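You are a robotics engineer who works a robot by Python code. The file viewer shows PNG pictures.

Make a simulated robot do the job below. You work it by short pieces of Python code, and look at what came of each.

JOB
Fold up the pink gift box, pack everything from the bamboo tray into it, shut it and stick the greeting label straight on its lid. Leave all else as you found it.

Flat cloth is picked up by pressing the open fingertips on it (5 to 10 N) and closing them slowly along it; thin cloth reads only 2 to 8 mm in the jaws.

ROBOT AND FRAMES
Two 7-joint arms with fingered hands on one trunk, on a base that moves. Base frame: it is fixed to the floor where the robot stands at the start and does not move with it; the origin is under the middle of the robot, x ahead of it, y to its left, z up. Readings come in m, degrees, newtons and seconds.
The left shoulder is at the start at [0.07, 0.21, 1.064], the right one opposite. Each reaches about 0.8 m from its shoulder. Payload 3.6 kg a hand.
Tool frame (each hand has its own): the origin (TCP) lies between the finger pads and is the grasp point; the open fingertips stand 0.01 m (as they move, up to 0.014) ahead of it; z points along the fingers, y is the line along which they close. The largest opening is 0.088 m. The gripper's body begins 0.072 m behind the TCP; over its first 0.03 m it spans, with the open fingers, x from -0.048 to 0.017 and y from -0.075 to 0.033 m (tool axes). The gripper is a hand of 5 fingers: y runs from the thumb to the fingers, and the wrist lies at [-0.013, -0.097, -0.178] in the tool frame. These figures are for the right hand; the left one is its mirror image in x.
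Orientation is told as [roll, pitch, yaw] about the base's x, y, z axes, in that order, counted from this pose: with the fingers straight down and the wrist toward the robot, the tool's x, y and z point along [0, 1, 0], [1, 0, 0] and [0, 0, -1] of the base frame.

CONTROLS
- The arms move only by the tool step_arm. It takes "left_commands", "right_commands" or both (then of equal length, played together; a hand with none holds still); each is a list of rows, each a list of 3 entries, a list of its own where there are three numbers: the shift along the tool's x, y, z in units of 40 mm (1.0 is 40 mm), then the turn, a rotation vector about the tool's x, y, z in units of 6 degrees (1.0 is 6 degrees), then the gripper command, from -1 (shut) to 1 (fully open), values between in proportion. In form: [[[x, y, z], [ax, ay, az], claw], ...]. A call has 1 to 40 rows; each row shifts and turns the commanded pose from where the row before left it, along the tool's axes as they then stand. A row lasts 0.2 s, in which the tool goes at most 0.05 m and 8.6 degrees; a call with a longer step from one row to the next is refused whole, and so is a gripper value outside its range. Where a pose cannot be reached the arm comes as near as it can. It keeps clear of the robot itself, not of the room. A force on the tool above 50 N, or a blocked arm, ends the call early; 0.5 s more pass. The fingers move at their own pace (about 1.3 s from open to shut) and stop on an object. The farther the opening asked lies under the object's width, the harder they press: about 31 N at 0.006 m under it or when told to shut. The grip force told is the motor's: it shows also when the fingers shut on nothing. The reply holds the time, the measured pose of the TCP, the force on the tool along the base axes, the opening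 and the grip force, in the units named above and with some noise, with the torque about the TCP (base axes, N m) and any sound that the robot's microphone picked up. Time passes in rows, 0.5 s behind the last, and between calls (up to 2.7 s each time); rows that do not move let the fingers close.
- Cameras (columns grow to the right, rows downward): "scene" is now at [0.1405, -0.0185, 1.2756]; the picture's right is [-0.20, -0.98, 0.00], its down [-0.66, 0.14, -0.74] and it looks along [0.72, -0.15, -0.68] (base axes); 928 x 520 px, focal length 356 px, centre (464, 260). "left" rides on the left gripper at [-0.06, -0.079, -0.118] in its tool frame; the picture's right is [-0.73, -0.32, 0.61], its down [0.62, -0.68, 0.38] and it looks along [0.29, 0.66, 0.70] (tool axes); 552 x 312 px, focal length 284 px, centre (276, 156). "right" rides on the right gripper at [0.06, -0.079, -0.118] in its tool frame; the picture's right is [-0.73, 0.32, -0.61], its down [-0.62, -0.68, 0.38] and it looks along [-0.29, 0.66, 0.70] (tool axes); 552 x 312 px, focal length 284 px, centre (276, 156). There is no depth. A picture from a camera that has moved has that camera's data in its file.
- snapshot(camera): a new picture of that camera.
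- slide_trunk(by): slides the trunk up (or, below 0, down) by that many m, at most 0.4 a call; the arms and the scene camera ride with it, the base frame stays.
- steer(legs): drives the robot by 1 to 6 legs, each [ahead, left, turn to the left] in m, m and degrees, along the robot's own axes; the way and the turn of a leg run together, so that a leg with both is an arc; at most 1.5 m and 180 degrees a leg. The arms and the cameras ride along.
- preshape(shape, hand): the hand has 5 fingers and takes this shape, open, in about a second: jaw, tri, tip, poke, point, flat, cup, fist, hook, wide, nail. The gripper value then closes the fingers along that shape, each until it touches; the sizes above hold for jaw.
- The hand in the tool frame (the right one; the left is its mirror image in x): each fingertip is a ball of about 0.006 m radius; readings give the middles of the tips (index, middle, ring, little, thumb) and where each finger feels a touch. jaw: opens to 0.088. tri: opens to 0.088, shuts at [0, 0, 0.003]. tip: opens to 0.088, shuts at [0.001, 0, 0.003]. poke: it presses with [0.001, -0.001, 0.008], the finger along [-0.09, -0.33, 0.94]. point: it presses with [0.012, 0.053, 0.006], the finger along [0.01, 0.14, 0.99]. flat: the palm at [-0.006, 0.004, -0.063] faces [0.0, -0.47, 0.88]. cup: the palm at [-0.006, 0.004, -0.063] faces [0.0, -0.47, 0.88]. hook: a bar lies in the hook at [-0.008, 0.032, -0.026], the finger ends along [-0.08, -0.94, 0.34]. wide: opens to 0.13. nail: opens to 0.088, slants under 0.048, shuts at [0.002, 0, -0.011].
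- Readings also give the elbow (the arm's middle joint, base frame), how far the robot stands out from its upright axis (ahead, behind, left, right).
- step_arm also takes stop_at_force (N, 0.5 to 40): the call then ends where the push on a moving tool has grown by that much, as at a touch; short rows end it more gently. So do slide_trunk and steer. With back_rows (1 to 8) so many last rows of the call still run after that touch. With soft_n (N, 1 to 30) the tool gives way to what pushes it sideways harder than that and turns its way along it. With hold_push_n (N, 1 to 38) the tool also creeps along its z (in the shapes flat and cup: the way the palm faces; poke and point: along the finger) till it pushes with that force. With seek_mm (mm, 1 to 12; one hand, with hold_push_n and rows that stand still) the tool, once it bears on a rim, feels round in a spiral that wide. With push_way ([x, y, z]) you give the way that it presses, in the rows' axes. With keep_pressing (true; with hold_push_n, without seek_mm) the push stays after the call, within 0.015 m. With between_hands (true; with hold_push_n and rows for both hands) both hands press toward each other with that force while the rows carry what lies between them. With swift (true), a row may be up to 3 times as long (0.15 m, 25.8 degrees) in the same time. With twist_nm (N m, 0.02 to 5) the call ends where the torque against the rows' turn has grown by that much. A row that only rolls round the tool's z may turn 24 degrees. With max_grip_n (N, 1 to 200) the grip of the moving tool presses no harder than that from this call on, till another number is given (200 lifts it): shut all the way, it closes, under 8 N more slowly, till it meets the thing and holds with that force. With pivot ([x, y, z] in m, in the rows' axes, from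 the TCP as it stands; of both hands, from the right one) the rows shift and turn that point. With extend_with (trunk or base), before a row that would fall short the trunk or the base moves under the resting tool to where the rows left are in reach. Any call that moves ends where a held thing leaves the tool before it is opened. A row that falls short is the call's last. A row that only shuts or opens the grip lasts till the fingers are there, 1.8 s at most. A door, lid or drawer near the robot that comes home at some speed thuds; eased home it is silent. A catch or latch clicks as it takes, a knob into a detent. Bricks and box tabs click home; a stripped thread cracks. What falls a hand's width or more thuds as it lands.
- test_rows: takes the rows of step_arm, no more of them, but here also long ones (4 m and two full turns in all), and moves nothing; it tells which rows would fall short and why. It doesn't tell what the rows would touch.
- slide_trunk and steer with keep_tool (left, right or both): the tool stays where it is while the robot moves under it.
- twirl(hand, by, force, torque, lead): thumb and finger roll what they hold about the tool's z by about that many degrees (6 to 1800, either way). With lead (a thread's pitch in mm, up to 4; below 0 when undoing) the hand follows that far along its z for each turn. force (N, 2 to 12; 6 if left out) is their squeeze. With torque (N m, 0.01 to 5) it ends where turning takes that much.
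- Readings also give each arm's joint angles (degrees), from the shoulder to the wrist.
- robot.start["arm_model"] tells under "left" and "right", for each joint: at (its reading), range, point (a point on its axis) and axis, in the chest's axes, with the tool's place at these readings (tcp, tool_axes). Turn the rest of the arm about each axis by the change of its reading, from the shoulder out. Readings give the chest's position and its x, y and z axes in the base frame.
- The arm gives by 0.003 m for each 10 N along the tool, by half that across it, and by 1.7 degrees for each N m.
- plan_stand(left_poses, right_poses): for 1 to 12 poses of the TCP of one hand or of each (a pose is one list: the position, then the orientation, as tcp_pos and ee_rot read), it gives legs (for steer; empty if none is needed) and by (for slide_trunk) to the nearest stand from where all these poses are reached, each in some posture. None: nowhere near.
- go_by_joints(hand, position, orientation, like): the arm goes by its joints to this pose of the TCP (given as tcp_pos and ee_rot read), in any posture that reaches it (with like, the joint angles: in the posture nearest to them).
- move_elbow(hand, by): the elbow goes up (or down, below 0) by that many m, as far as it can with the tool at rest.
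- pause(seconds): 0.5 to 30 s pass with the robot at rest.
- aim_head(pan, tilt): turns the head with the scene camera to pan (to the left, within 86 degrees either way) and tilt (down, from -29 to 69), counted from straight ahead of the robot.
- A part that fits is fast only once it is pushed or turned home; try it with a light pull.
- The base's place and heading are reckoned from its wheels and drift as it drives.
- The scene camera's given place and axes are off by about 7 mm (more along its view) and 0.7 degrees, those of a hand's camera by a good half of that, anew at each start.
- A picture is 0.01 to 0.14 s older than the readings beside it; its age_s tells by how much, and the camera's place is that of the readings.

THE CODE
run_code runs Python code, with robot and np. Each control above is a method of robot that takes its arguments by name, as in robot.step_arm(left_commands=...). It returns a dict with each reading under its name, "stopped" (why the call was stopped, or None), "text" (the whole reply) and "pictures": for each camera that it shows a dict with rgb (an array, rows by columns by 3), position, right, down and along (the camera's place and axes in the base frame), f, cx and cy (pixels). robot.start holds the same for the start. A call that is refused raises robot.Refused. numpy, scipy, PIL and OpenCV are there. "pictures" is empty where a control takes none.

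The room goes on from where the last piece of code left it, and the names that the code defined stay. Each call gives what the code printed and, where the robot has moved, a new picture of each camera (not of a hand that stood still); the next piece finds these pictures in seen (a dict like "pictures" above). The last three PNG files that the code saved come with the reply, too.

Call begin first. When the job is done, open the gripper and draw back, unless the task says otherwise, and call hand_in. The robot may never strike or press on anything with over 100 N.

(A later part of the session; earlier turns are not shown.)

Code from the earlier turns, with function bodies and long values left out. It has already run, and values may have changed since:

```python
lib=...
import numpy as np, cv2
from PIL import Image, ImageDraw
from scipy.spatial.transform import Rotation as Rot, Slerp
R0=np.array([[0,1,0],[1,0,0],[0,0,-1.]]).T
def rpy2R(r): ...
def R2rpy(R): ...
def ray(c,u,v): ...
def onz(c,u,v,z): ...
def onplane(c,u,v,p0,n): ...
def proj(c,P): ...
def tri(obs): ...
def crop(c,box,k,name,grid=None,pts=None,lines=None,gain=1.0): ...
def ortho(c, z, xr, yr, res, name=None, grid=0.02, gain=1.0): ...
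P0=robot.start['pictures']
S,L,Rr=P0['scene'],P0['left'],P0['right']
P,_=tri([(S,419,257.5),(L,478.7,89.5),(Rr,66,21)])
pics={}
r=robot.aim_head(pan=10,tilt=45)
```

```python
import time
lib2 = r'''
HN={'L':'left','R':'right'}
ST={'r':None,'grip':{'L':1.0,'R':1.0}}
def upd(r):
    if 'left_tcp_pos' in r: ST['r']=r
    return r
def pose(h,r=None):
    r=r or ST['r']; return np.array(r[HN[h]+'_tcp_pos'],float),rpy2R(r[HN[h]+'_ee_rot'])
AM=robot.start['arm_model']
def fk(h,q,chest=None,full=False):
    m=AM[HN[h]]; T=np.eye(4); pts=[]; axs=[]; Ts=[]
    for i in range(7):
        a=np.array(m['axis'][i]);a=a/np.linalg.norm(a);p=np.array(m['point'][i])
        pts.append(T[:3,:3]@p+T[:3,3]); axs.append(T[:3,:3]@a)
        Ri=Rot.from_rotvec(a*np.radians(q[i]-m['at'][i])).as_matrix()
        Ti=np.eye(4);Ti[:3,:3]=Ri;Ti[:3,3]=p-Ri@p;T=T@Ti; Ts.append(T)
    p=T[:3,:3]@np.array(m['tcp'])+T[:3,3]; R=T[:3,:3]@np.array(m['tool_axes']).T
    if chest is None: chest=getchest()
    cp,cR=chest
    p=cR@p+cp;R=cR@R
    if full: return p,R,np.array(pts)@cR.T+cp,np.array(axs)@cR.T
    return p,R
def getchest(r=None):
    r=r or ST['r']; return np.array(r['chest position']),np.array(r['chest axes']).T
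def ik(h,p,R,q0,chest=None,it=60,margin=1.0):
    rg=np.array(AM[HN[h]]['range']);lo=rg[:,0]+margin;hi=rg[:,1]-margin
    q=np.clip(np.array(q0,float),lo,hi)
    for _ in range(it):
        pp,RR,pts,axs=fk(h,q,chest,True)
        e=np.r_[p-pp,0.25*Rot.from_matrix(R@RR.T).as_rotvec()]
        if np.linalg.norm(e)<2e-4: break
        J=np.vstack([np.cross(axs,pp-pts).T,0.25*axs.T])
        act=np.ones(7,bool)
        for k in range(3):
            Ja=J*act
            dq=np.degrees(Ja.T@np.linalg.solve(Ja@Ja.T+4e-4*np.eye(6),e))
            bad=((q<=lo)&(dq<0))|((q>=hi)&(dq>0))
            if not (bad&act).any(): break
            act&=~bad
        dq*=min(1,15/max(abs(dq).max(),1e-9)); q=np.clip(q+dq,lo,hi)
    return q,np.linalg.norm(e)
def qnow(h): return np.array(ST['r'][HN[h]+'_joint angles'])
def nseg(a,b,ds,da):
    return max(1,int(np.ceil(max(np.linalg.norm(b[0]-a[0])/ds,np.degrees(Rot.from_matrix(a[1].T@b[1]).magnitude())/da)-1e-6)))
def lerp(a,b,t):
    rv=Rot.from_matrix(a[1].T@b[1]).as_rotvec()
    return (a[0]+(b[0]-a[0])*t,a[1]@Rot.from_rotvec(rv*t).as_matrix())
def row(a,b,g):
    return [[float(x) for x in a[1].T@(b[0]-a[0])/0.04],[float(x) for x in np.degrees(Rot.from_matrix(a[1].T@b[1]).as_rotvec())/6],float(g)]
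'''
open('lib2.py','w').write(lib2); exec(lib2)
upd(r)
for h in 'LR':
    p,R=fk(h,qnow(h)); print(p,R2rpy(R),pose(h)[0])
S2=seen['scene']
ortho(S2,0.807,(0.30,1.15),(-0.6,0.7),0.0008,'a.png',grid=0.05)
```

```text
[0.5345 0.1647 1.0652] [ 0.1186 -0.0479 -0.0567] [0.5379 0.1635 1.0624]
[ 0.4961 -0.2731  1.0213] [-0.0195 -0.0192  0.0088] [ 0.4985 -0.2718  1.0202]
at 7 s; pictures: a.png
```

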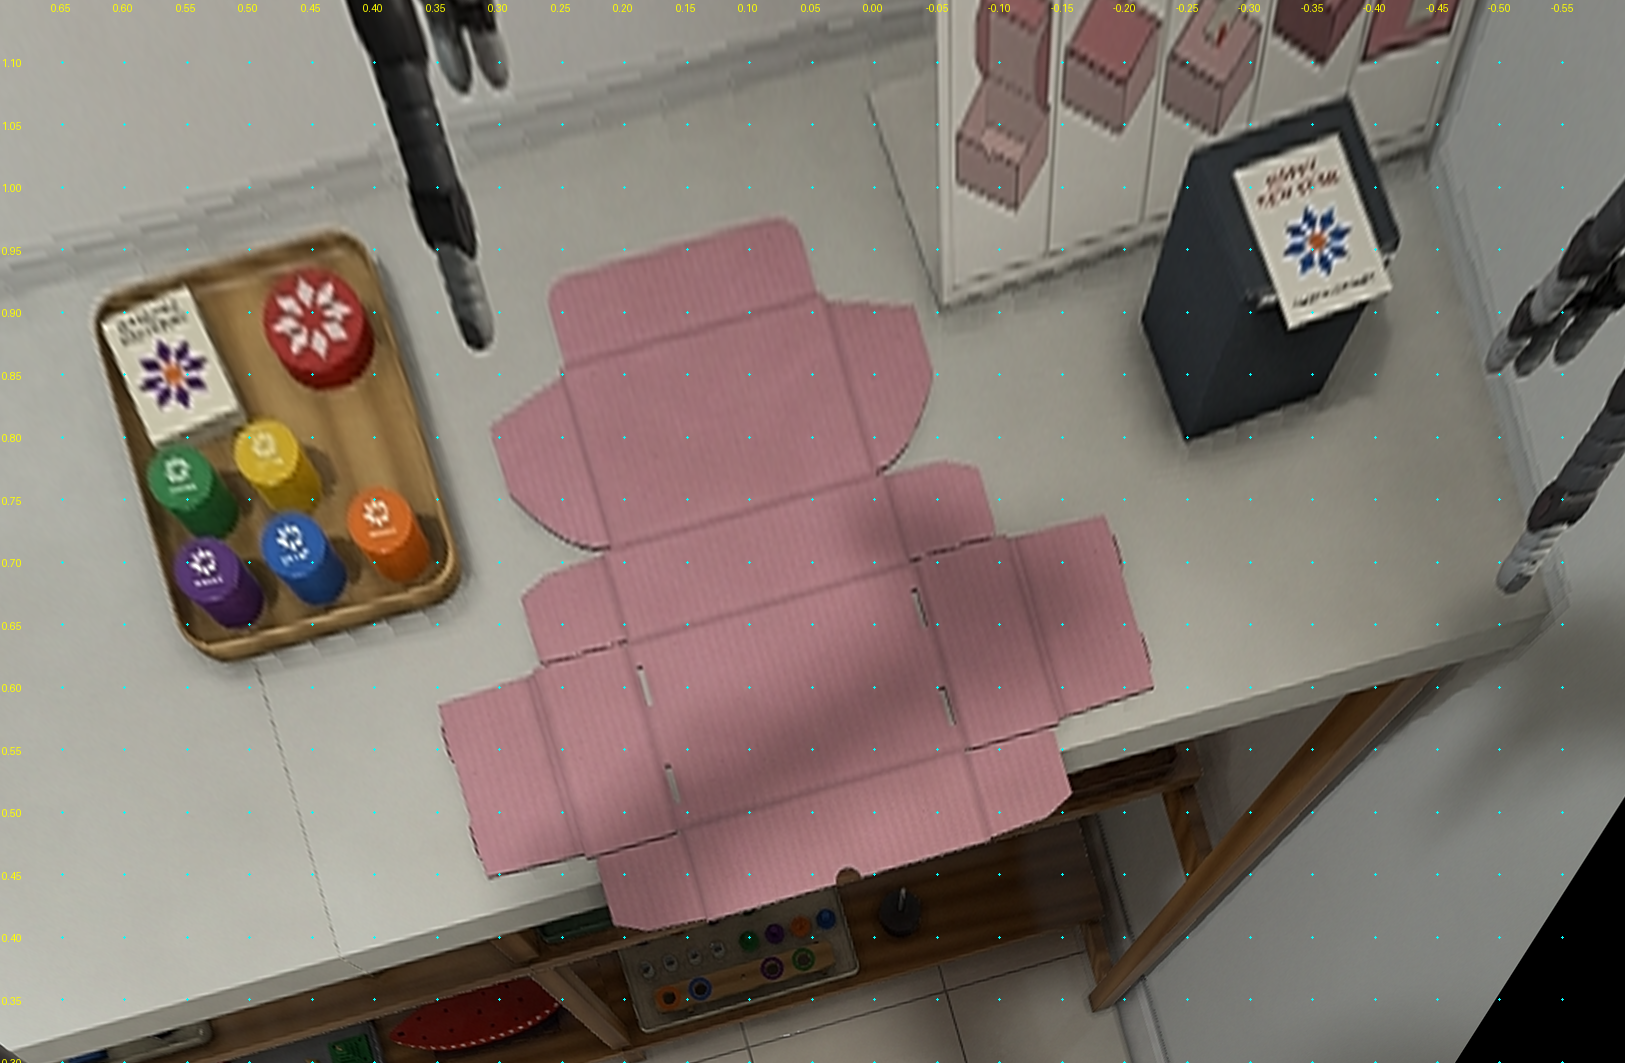

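```python
lib3 = r'''
import copy
TF={'o':np.array([0.593,0.062,0.0]),'yaw':15.5}
def TR(): return Rot.from_euler('z',TF['yaw'],degrees=True).as_matrix()
def toT(p): return TR().T@(np.array(p,float)-TF['o'])
def toB(p): return TR()@np.array(p,float)+TF['o']
def pose(h,r=None):
    r=r or ST['r']; return toT(r[HN[h]+'_tcp_pos']),TR().T@rpy2R(r[HN[h]+'_ee_rot'])
def getchest(r=None):
    r=r or ST['r']; return toT(r['chest position']),TR().T@np.array(r['chest axes']).T
def force(h,r=None):
    r=r or ST['r']; return TR().T@np.array(r[HN[h]+'_wrist_force'])
def camT(c):
    d=dict(c); d['position']=toT(c['position'])
    for k in ('right','down','along'): d[k]=TR().T@np.array(c[k])
    return d
def snap(n):
    r=robot.snapshot(camera=n); return camT(r['pictures'][n])
def tips(h,r=None):
    r=r or ST['r']; p,R=pose(h,r); return np.array(r[HN[h]+'_fingertips'])@R.T+p
def show(hs='LR',r=None):
    r=r or ST['r']
    if r.get('stopped'): print('STOPPED:',r['stopped'])
    for h in hs:
        p,R=pose(h,r);n=HN[h]
        print(h,'p',p,'rpy',np.round(R2rpy(R),1),'F',np.round(force(h,r),1),'gap',r[n+'_finger_gap'],'gf',r[n+'_grip_force'],'q',np.round(r[n+'_joint angles']).astype(int))
    known=('time','left_tcp','left_ee','left_wrist','left_moment','left_finger','left_grip','left_shape','left_joint','left_elbow','right_tcp','right_ee','right_wrist','right_moment','right_finger','right_grip','right_shape','right_joint','right_elbow','trunk travel','robot x','stands out','chest','head pan')
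    for l in r['text'].split('\n'):
        if l.strip() and not l.startswith(known): print('  |',l)
'''
open('lib3.py','w').write(lib3); exec(lib3)
r=upd(robot.steer(legs=[[0,0,15.6],[0.068,-0.067,0]]))
print(r['text'])
r=upd(robot.aim_head(pan=0,tilt=48))
show(); print(getchest())
```

```text
time: 9.8
left_tcp_pos: [0.5553, 0.2617, 1.0643]
left_ee_rot: [0.0, 0.0, 16.1]
left_wrist_force: [-1.0, -0.2, -0.4]
left_moment: [-0.02, -0.01, -0.03]
left_finger_gap: 0.0877
left_grip_force: 0.2
left_shape: jaw
left_fingertips: [[-0.0051, 0.0494, 0.0023], [0.0095, 0.0494, 0.002], [0.0235, 0.0515, -0.0006], [0.0359, 0.0487, -0.0162], [-0.0001, -0.0495, 0.0013]]
left_joint angles: [120.6, 46.1, -96.0, 105.1, 82.8, -81.0, 59.8]
left_elbow: [0.2316, 0.4241, 1.1823]
right_tcp_pos: [0.6387, -0.1692, 1.0207]
right_ee_rot: [-0.1, 0.1, 16.1]
right_wrist_force: [-0.5, -0.6, 0.7]
right_moment: [-0.02, 0.0, -0.02]
right_finger_gap: 0.0877
right_grip_force: 0.0
right_shape: jaw
right_fingertips: [[0.0051, 0.0501, 0.0017], [-0.0097, 0.0503, 0.0034], [-0.0224, 0.0502, -0.0004], [-0.0359, 0.0479, -0.0165], [-0.0007, -0.0501, 0.0014]]
right_joint angles: [-18.8, 127.3, 27.7, 116.7, 94.9, -51.5, 51.2]
right_elbow: [0.3607, -0.4301, 1.2438]
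trunk travel left (down, up): [-0.6, 0.34]
robot x, y, heading: [0.0846, -0.0403, 16.1]
stands out: [0.601, 0.267, 0.478, 0.525]
chest position: [0.0866, -0.0448, 1.0641]
chest axes: [[0.9608, 0.2774, -0.0019], [-0.2774, 0.9608, -0.0001], [0.0018, 0.0006, 1.0]]
head pan, tilt: [10.0, 45.1]
L p [0.0174 0.2028 1.0648] rpy [0.  0.  0.6] F [-0.7 -0.1  0.3] gap 0.0877 gf 0.1 q [121  46 -96 105  83 -81  60]
R p [-0.0177 -0.2369  1.02  ] rpy [-0.1  0.1  0.6] F [-0.7 -0.  -1. ] gap 0.0877 gf 0.2 q [-19 127  28 117  95 -52  51]
(array([-0.5155,  0.0318,  1.0632]), array([[ 1.    , -0.0105,  0.0025],
       [ 0.0105,  1.    , -0.0003],
       [-0.0025,  0.0003,  1.    ]]))
at 11 s; pictures: scene, right, left
```

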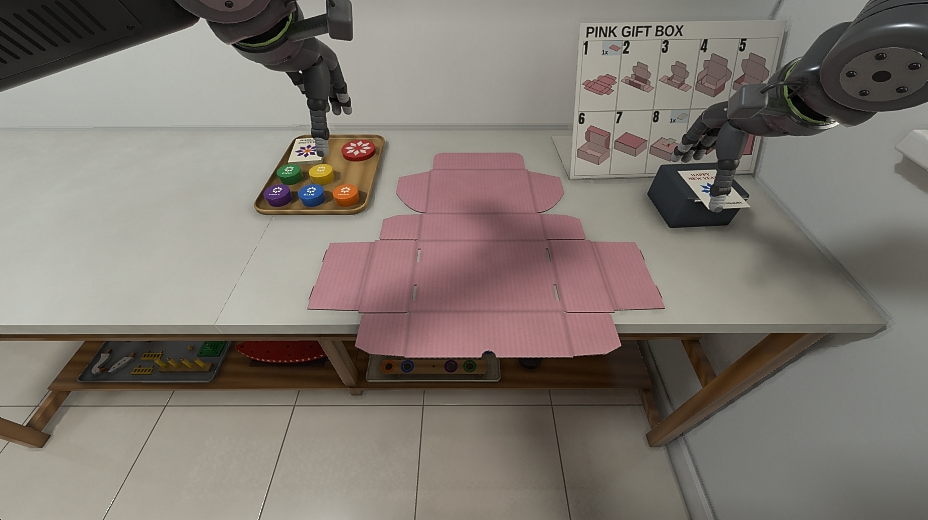

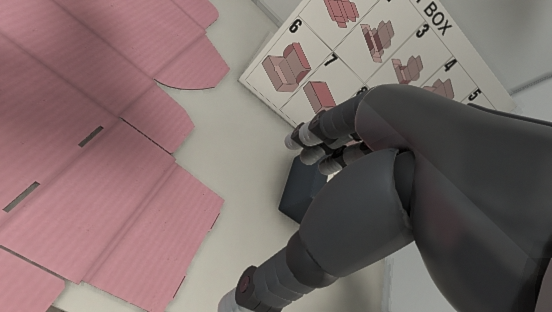

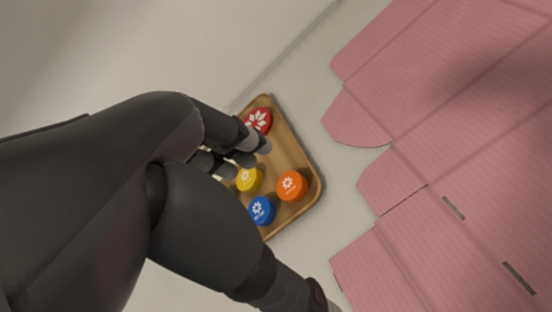

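```python
lib4 = r'''
def asR(x): 
    x=np.array(x,float); return x if x.ndim==2 else rpy2R(x)
CMD={'L':None,'R':None}
def cur(h):
    return CMD[h] if CMD[h] is not None else pose(h)
def sync(hs='LR'):
    for h in hs: CMD[h]=None
def build(W,ds=0.03,da=7.0,hold=0):
    hs=list(W); n=len(W[hs[0]])
    c={h:cur(h) for h in hs}; g={h:ST['grip'][h] for h in hs}
    rows={h:[] for h in hs}; path={h:[] for h in hs}
    for i in range(n):
        t={};gn={}
        for h in hs:
            w=W[h][i]
            t[h]=(c[h][0] if w[0] is None else np.array(w[0],float), c[h][1] if (len(w)<2 or w[1] is None) else asR(w[1]))
            gn[h]=w[2] if len(w)>2 and w[2] is not None else g[h]
        k=max(nseg(c[h],t[h],ds,da) for h in hs)
        for h in hs:
            a=c[h]
            for j in range(1,k+1):
                b=lerp(c[h],t[h],j/k); gg=g[h]+(gn[h]-g[h])*j/k
                rows[h].append(row(a,b,gg)); path[h].append((b[0],b[1],gg)); a=b
            c[h]=t[h]; g[h]=gn[h]
    for h in hs:
        for _ in range(hold):
            rows[h].append([[0,0,0],[0,0,0],float(g[h])]); path[h].append((c[h][0],c[h][1],g[h]))
    return rows,path
def mv(L=None,R=None,ds=0.03,da=7.0,hold=0,quiet=False,**kw):
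    W={h:w for h,w in (('L',L),('R',R)) if w is not None}
    rows,path=build(W,ds,da,hold); N=len(next(iter(rows.values())))
    for i in range(0,N,40):
        r=upd(robot.step_arm(**{HN[h]+'_commands':rows[h][i:i+40] for h in rows},**kw))
        j=min(i+40,N)-1
        for h in rows:
            ST['grip'][h]=path[h][j][2]
            CMD[h]=None if (r['stopped'] or 'hold_push_n' in kw or 'soft_n' in kw) else path[h][j][:2]
        if r['stopped']: break
    if not quiet:
        show(''.join(rows))
    for h in rows:
        p,Rm=pose(h); e=p-path[h][j][0]; ea=np.degrees(Rot.from_matrix(Rm@path[h][j][1].T).magnitude())
        if not quiet or np.linalg.norm(e)>0.004: print('  err',h,np.round(e*1000,1),'mm',round(ea,1),'deg')
    return r
def test(L=None,R=None):
    W={h:w for h,w in (('L',L),('R',R)) if w is not None}
    rows,path=build(W,10,170)
    r=robot.test_rows(**{HN[h]+'_commands':rows[h] for h in rows}); print(r['text']); return r
def shape(h,s):
    r=upd(robot.preshape(shape=s,hand=HN[h])); ST['grip'][h]=1.0; return r
def grip(h,g,n=1,**kw):
    return mv(**{h:[(None,None,g)]},hold=n-1,**kw)
def gj(h,p,R,like=None):
    kw={} if like is None else {'like':[float(x) for x in like]}
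    r=upd(robot.go_by_joints(hand=HN[h],position=[float(x) for x in toB(p)],orientation=[float(x) for x in R2rpy(TR()@asR(R))],**kw)); CMD[h]=None; show(h); return r
CAMP={'L':np.array([-0.06,-0.079,-0.118]),'R':np.array([0.06,-0.079,-0.118])}
CAMA={'L':np.array([0.29,0.66,0.70]),'R':np.array([-0.29,0.66,0.70])}
'''
open('lib4.py','w').write(lib4); exec(lib4)
# sheet centre approx T(0.42,-0.39,0.95)
test(R=[([0.10,-0.30,1.04],[0,-25,-5])])
test(R=[([0.10,-0.36,1.04],[0,-35,-15])])
```

```text
every row is in reach
right fingertips at the last pose, as now bent (base frame): [[0.813, -0.186, 1.06], [0.816, -0.2, 1.059], [0.818, -0.214, 1.062], [0.812, -0.228, 1.075], [0.725, -0.208, 1.019]]
every row is in reach
right fingertips at the last pose, as now bent (base frame): [[0.826, -0.252, 1.067], [0.828, -0.266, 1.067], [0.826, -0.28, 1.069], [0.816, -0.293, 1.081], [0.745, -0.258, 1.011]]
at 11 s; pictures: scene
```

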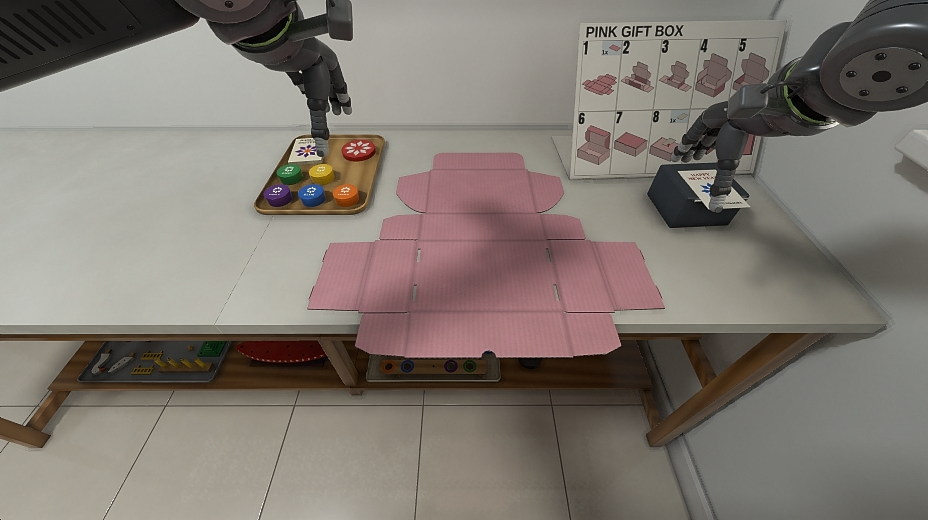

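```python
r=mv(R=[([0.16,-0.40,1.03],[0,-28,-5])],stop_at_force=None) if False else mv(R=[([0.16,-0.40,1.03],[0,-28,-5])])
c=camT(r['pictures']['right']) if 'right' in r['pictures'] else snap('right')
print(r['pictures'].keys())
crop(c,(0,0,400,312),3.5,'a.png',gain=1.3)
```

```text
R p [ 0.1601 -0.3999  1.0313] rpy [  0.2 -27.9  -5. ] F [-0.6  0.1  0.3] gap 0.0877 gf 0.1 q [-41 126  28  81  76 -18  48]
  | right joints allow a turn about the tool's z of: [90.0, 0.0]
  err R [0.1 0.1 1.3] mm 0.2 deg
dict_keys([])
at 14 s; pictures: scene, right, a.png
```

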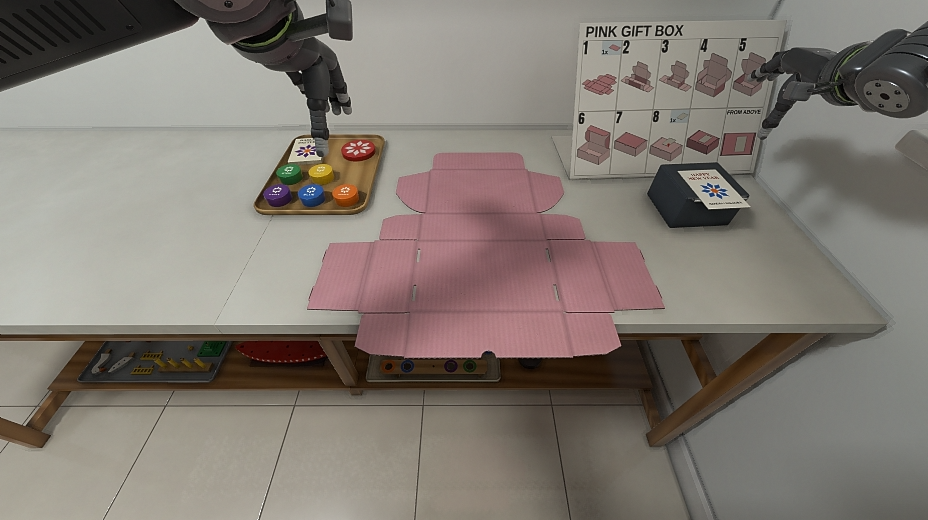

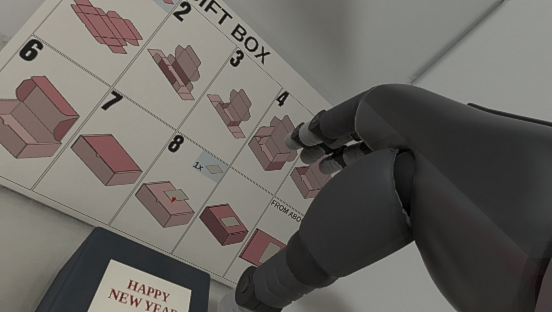

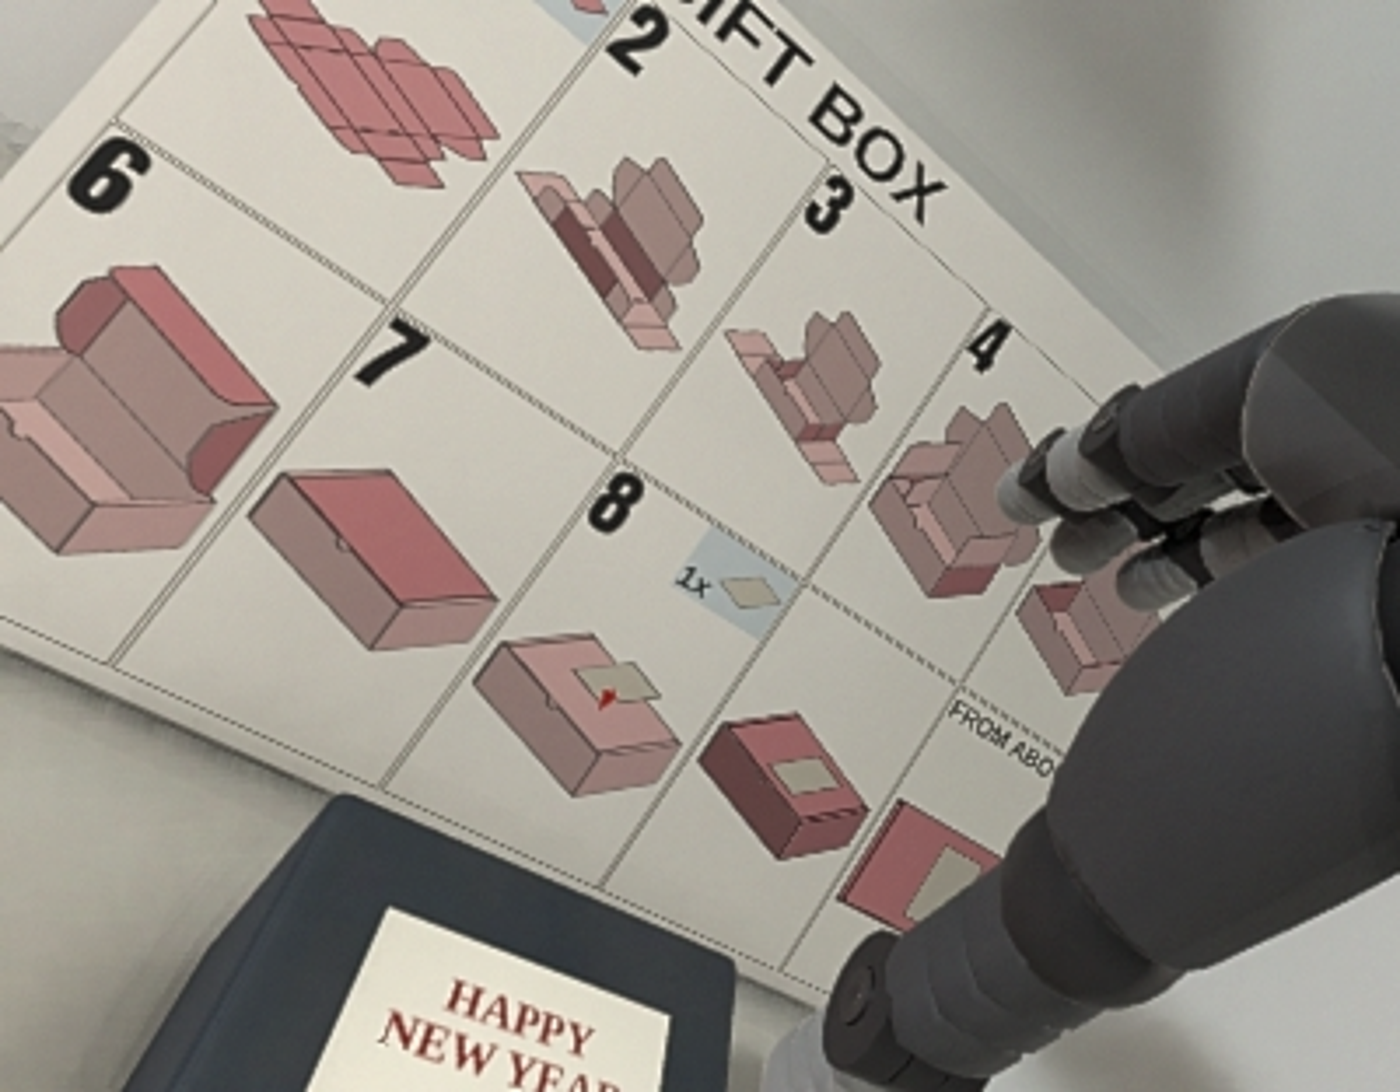

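```python
mv(R=[([0.16,-0.42,1.02],[0,-24,-28])])
shape('R','fist')
c=snap('right')
crop(c,(0,0,400,312),3.5,'a.png',gain=1.3)
print(ST['r']['right_fingertips'],ST['r']['right_elbow'],toT(ST['r']['right_elbow']))
```

```text
R p [ 0.1605 -0.4188  1.0205] rpy [  0.3 -24.  -28.1] F [ 0.1  0.2 -0.4] gap 0.0877 gf 0.1 q [-44 132  30  80  61 -41  78]
  | right joints allow a turn about the tool's z of: [60.0, -20.0]
  err R [0.5 1.2 0.5] mm 0.3 deg
[[0.0051, -0.0046, -0.0477], [-0.0077, -0.006, -0.0433], [-0.0213, -0.0089, -0.0473], [-0.0321, -0.0093, -0.0513], [0.0191, 0.0179, -0.0173]] [0.4347, -0.3918, 1.2018] [-0.2738 -0.395   1.2018]
at 17 s; pictures: scene, right, a.png
```

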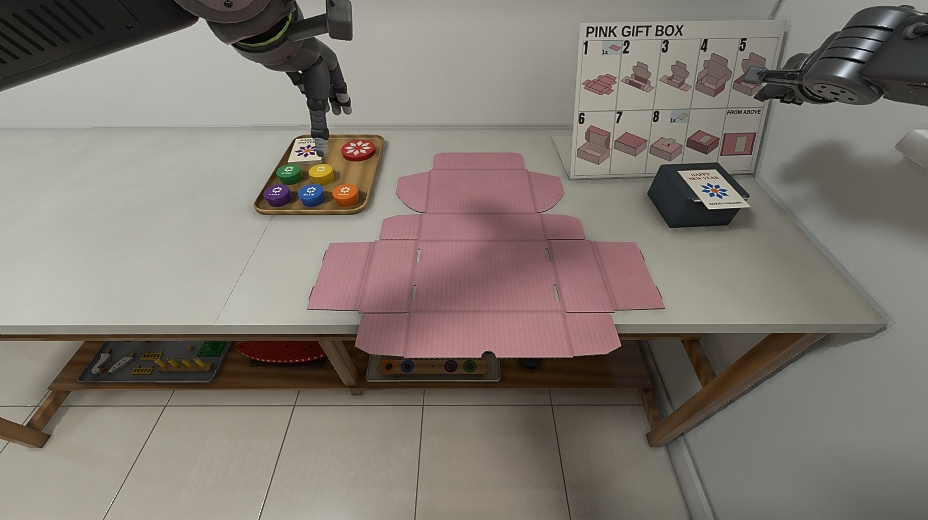

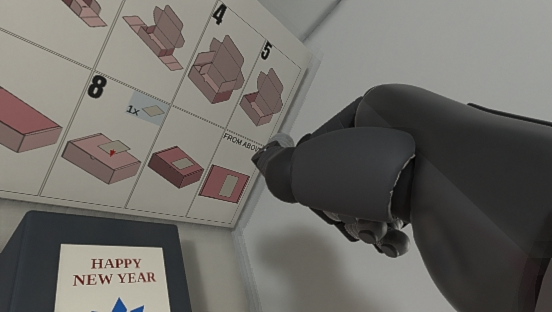

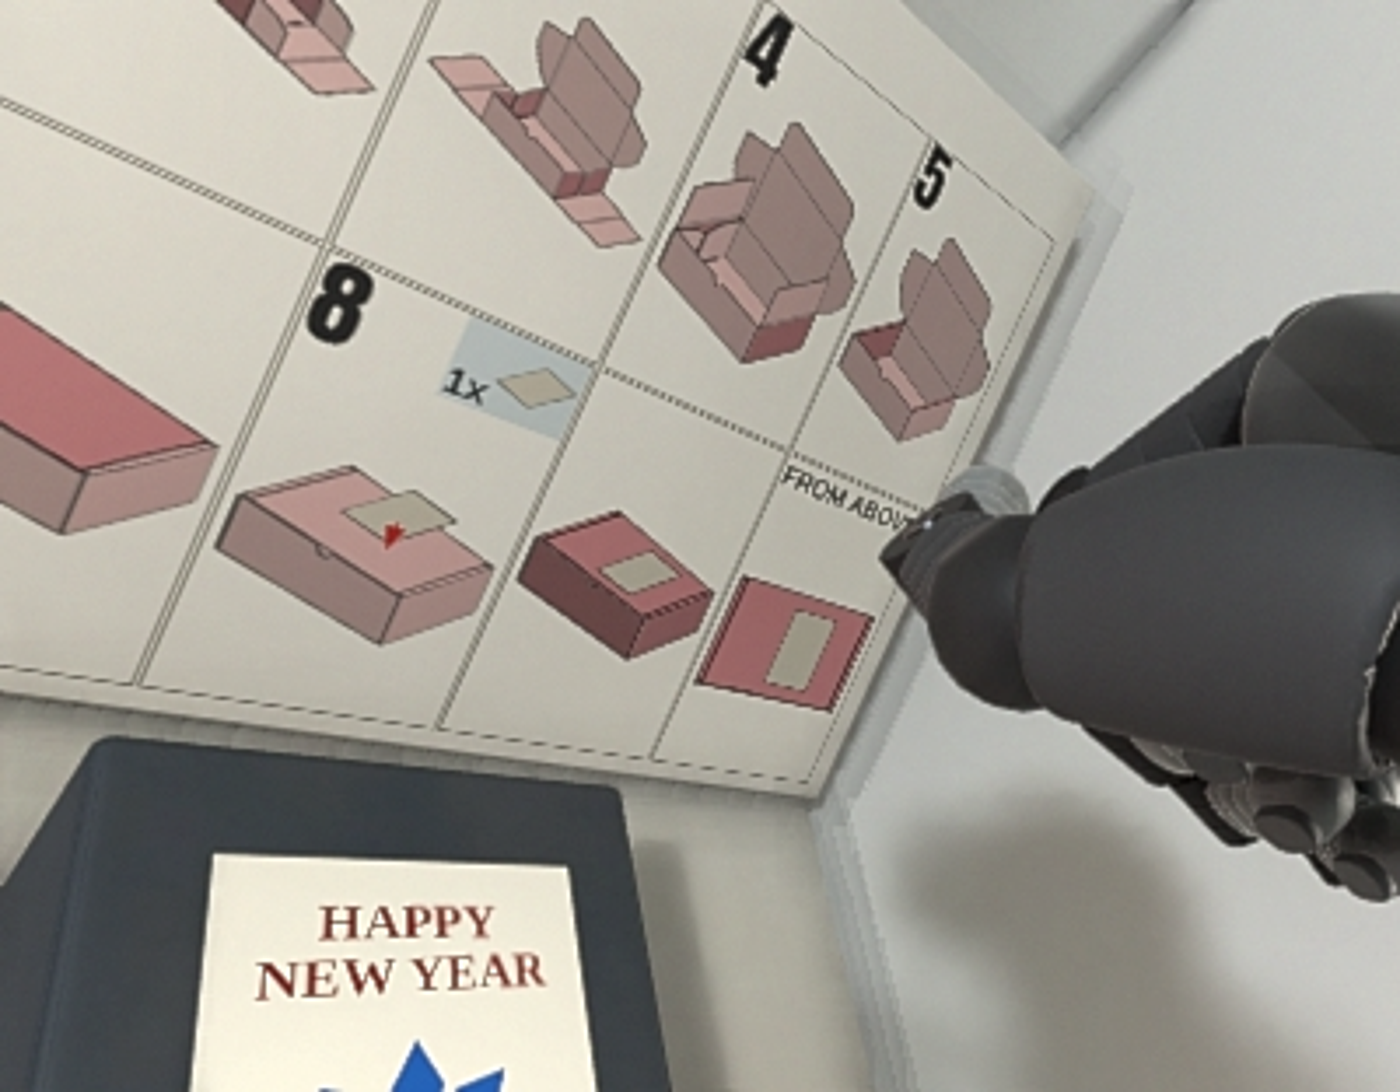

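```python
H=cv2.getPerspectiveTransform(np.float32([[744,576],[873,614],[832,711],[697,683]]),np.float32([[0.078,0.122],[0.078,-0.122],[-0.078,-0.122],[-0.078,0.122]]))
print(cv2.perspectiveTransform(np.float32([[[800,610],[834,620],[804,690],[767,681]]]),H))
mv(R=[([0.0,-0.25,1.03],[0,-10,10]),([-0.12,0.0,1.04],[25,0,85])],L=[([0.0,0.27,1.05],[0,-10,0]),([0.0,0.30,1.03],[0,-10,0])])
upd(robot.aim_head(pan=-12,tilt=35))
HS={}
for s,gs in (('jaw',[1,-1]),('poke',[1]),('point',[1]),('flat',[1]),('hook',[1]),('nail',[0,-1]),('wide',[1])):
    shape('R',s)
    for g in gs:
        if g!=1: grip('R',g,n=2,quiet=True)
        c=snap('scene'); HS[(s,g)]=(c,pose('R'),np.array(ST['r']['right_fingertips']))
        print(s,g,ST['r']['right_fingertips'],ST['r']['right_finger_gap'])
shape('R','jaw')
def handview(c,pr,x=0.0,res=0.0006):
    p,R=pr
    ys=np.arange(-0.13,0.11,res); zs=np.arange(-0.2,0.03,res)
    Z,Y=np.meshgrid(zs,ys,indexing='ij')
    P=np.stack([np.full_like(Z,x),Y,Z],-1)@R.T+p
    uv=proj(c,P).astype(np.float32)-0.5
    o=cv2.remap(c['rgb'],uv[...,0],uv[...,1],cv2.INTER_CUBIC)
    o=np.clip(o*1.5,0,255).astype(np.uint8)
    im=Image.fromarray(o);d=ImageDraw.Draw(im)
    for y in np.arange(-0.12,0.11,0.02):
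        d.text(((y+0.13)/res-8,0),'%d'%round(y*100),fill=(255,0,0))
        for z in np.arange(-0.18,0.03,0.02):
            a,b=(y+0.13)/res,(z+0.2)/res; d.ellipse([a-1,b-1,a+1,b+1],fill=(0,255,0))
    for z in np.arange(-0.18,0.03,0.02): d.text((0,(z+0.2)/res-5),'%d'%round(z*100),fill=(255,0,0))
    return im
ims=[(k,handview(v[0],v[1])) for k,v in HS.items()]
w,h=ims[0][1].size
M=Image.new('RGB',(w*3,h*3))
for i,(k,im) in enumerate(ims):
    ImageDraw.Draw(im).text((200,20),str(k),fill=(0,0,255)); M.paste(im,(w*(i%3),h*(i//3)))
M.save('a.png')
```

```text
[[[ 0.054   0.0096]
  [ 0.0534 -0.056 ]
  [-0.0563 -0.0558]
  [-0.0551  0.0135]]]
L p [-0.0011  0.3002  1.0299] rpy [-0.1 -9.8  0.1] F [-0.5  0.7 -0.7] gap 0.0877 gf 0.1 q [ 129   67 -111  120   73  -67   56]
R p [-0.12    0.0011  1.0421] rpy [25.2 -0.2 84.9] F [-0.   0.3  0.1] gap 0.0 gf 0.2 q [-56 143  69 100 156 -64 -29]
  | left joints allow a turn about the tool's z of: [100.0, -70.0]
  | right joints allow a turn about the tool's z of: [70.0, -20.0]
  err L [-1.1  0.2 -0.1] mm 0.2 deg
  err R [0.  1.1 2.1] mm 0.3 deg
jaw 1 [[0.0049, 0.0461, 0.0032], [-0.01, 0.0462, 0.0035], [-0.0234, 0.0419, 0.002], [-0.0357, 0.0394, -0.0112], [0.0021, -0.0471, 0.0022]] 0.0787
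jaw -1 [[0.0049, 0.0173, 0.0036], [-0.0088, 0.002, 0.0033], [-0.0231, 0.003, 0.0008], [-0.0361, 0.0041, -0.0097], [0.0008, -0.0022, 0.0017]] 0.0
poke 1 [[0.0003, 0.0024, 0.0028], [-0.0077, -0.0031, -0.038], [-0.0208, -0.0049, -0.0444], [-0.0321, -0.0072, -0.0463], [0.0102, 0.0022, -0.0323]] 0.0
point 1 [[0.0113, 0.0542, -0.0012], [-0.0082, -0.0072, -0.0431], [-0.021, -0.0073, -0.0496], [-0.031, -0.0084, -0.051], [0.0156, 0.028, -0.0227]] 0.0
flat 1 [[0.0097, 0.0781, -0.0177], [-0.0085, 0.0822, -0.0105], [-0.0267, 0.0777, -0.0139], [-0.0464, 0.0533, -0.0213], [0.0346, 0.0469, -0.0392]] 0.0805
hook 1 [[0.0073, 0.0305, -0.012], [-0.0079, 0.0351, -0.0077], [-0.0242, 0.0285, -0.0122], [-0.04, 0.0227, -0.0242], [0.0415, 0.0421, -0.0349]] 0.0398
nail 0 [[0.0004, 0.0269, -0.0115], [-0.0067, -0.0024, -0.0388], [-0.0211, -0.0059, -0.0464], [-0.0306, -0.0071, -0.0511], [-0.0011, -0.0291, -0.0116]] 0.0427
nail -1 [[0.0027, 0.0025, -0.0106], [-0.0067, -0.0033, -0.0415], [-0.021, -0.0063, -0.0479], [-0.0301, -0.0075, -0.0541], [0.0012, -0.0043, -0.0117]] 0.0
wide 1 [[0.0029, 0.0669, -0.0101], [-0.0088, 0.0629, -0.0065], [-0.0239, 0.0633, -0.009], [-0.0394, 0.0545, -0.0208], [0.0002, -0.0665, -0.0095]] 0.1258
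at 43 s; pictures: scene, right, left, a.png
```

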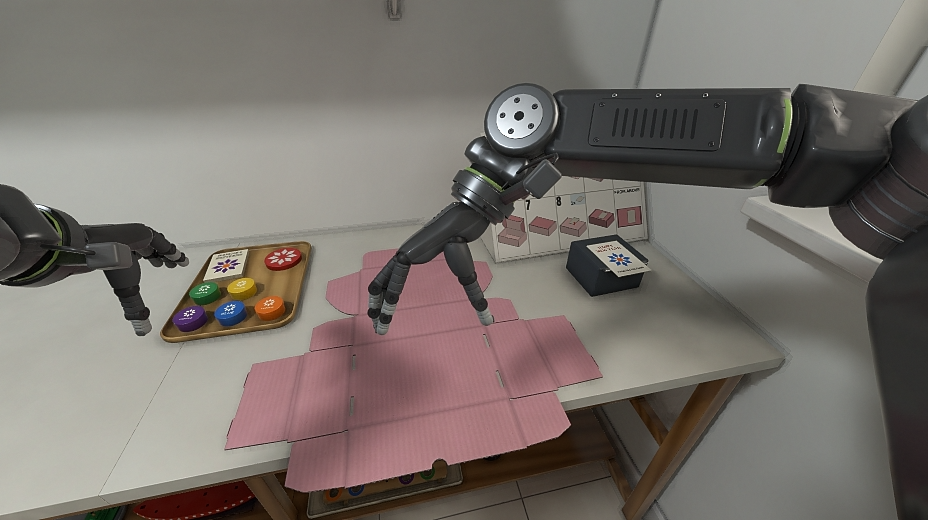

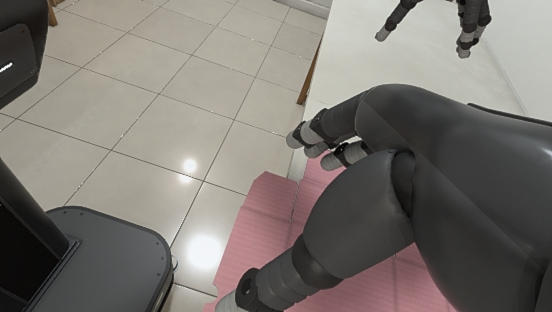

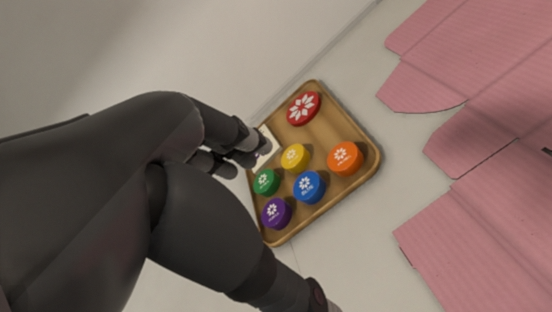

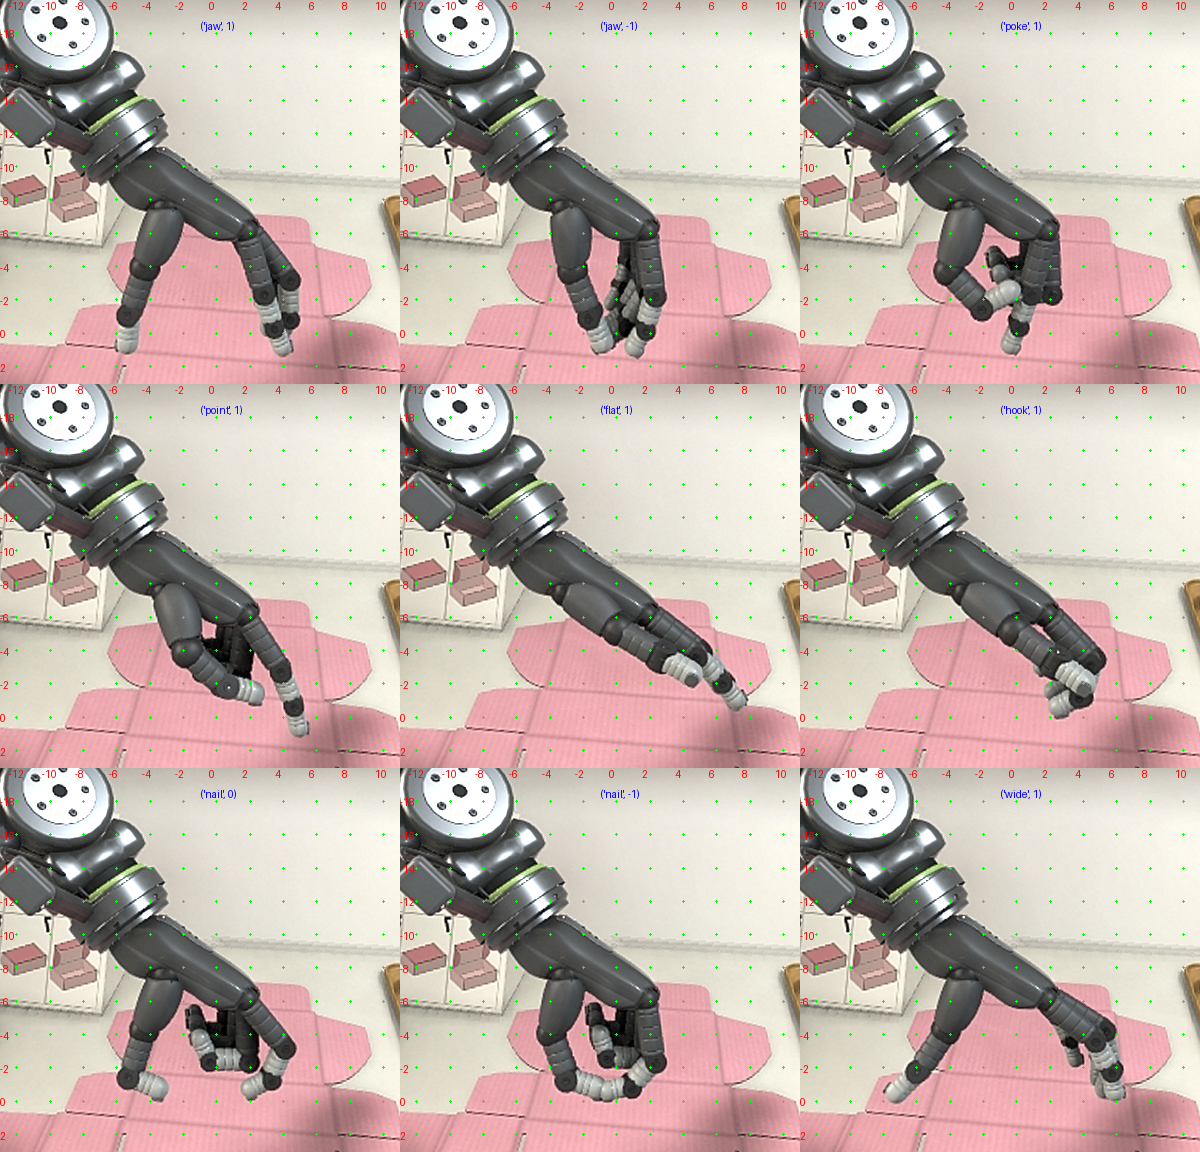

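```python
CAL=[]
upd(robot.aim_head(pan=0,tilt=48))
shape('R','fist'); shape('L','fist')
poses=[([-0.08,-0.10,0.99],[10,0,55]),([-0.10,-0.10,1.0],[0,0,10]),([-0.08,-0.24,0.96],[0,5,10]),([0.06,-0.2,0.98],[15,0,65]),([0.10,-0.12,0.98],[5,0,25]),([-0.05,-0.3,1.02],[0,-10,10])]
def mirror(p,r): return [p[0],-p[1],p[2]],[-r[0],r[1],-r[2]]
for p,rp in poses:
    mv(R=[(p,rp)],quiet=True); c=snap('right'); CAL.append(('right',c))
for p,rp in poses:
    p,rp=mirror(p,rp); mv(L=[(p,rp)],quiet=True); c=snap('left'); CAL.append(('left',c))
for pan,tilt in ((0,48),(20,55),(-20,40),(0,30),(0,65)):
    upd(robot.aim_head(pan=pan,tilt=tilt)); CAL.append(('scene',snap('scene')))
upd(robot.aim_head(pan=0,tilt=48))
M=Image.new('RGB',(368*3,208*4))
for i,(n,c) in enumerate(CAL[:12]): M.paste(Image.fromarray(c['rgb']).resize((368,208)),(368*(i%3),208*(i//3)))
M.save('a.png')
ortho(CAL[12][1],0.807,(-0.19,0.40),(-0.32,0.32),0.0005,'b.png',grid=0.04)
show()
```

```text
L p [-0.0509  0.3001  1.0205] rpy [ -0. -10. -10.] F [ 0.5 -0.   0.7] gap 0.0806 gf 0.0 q [ 142   76 -122  129   78  -62   46]
R p [-0.051  -0.3005  1.021 ] rpy [ 0.2 -9.9  9.9] F [-0.  -0.1 -0.1] gap 0.0805 gf 0.0 q [  9 100   9 124  86 -57  31]
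at 81 s; pictures: scene, right, left, a.png, b.png
```

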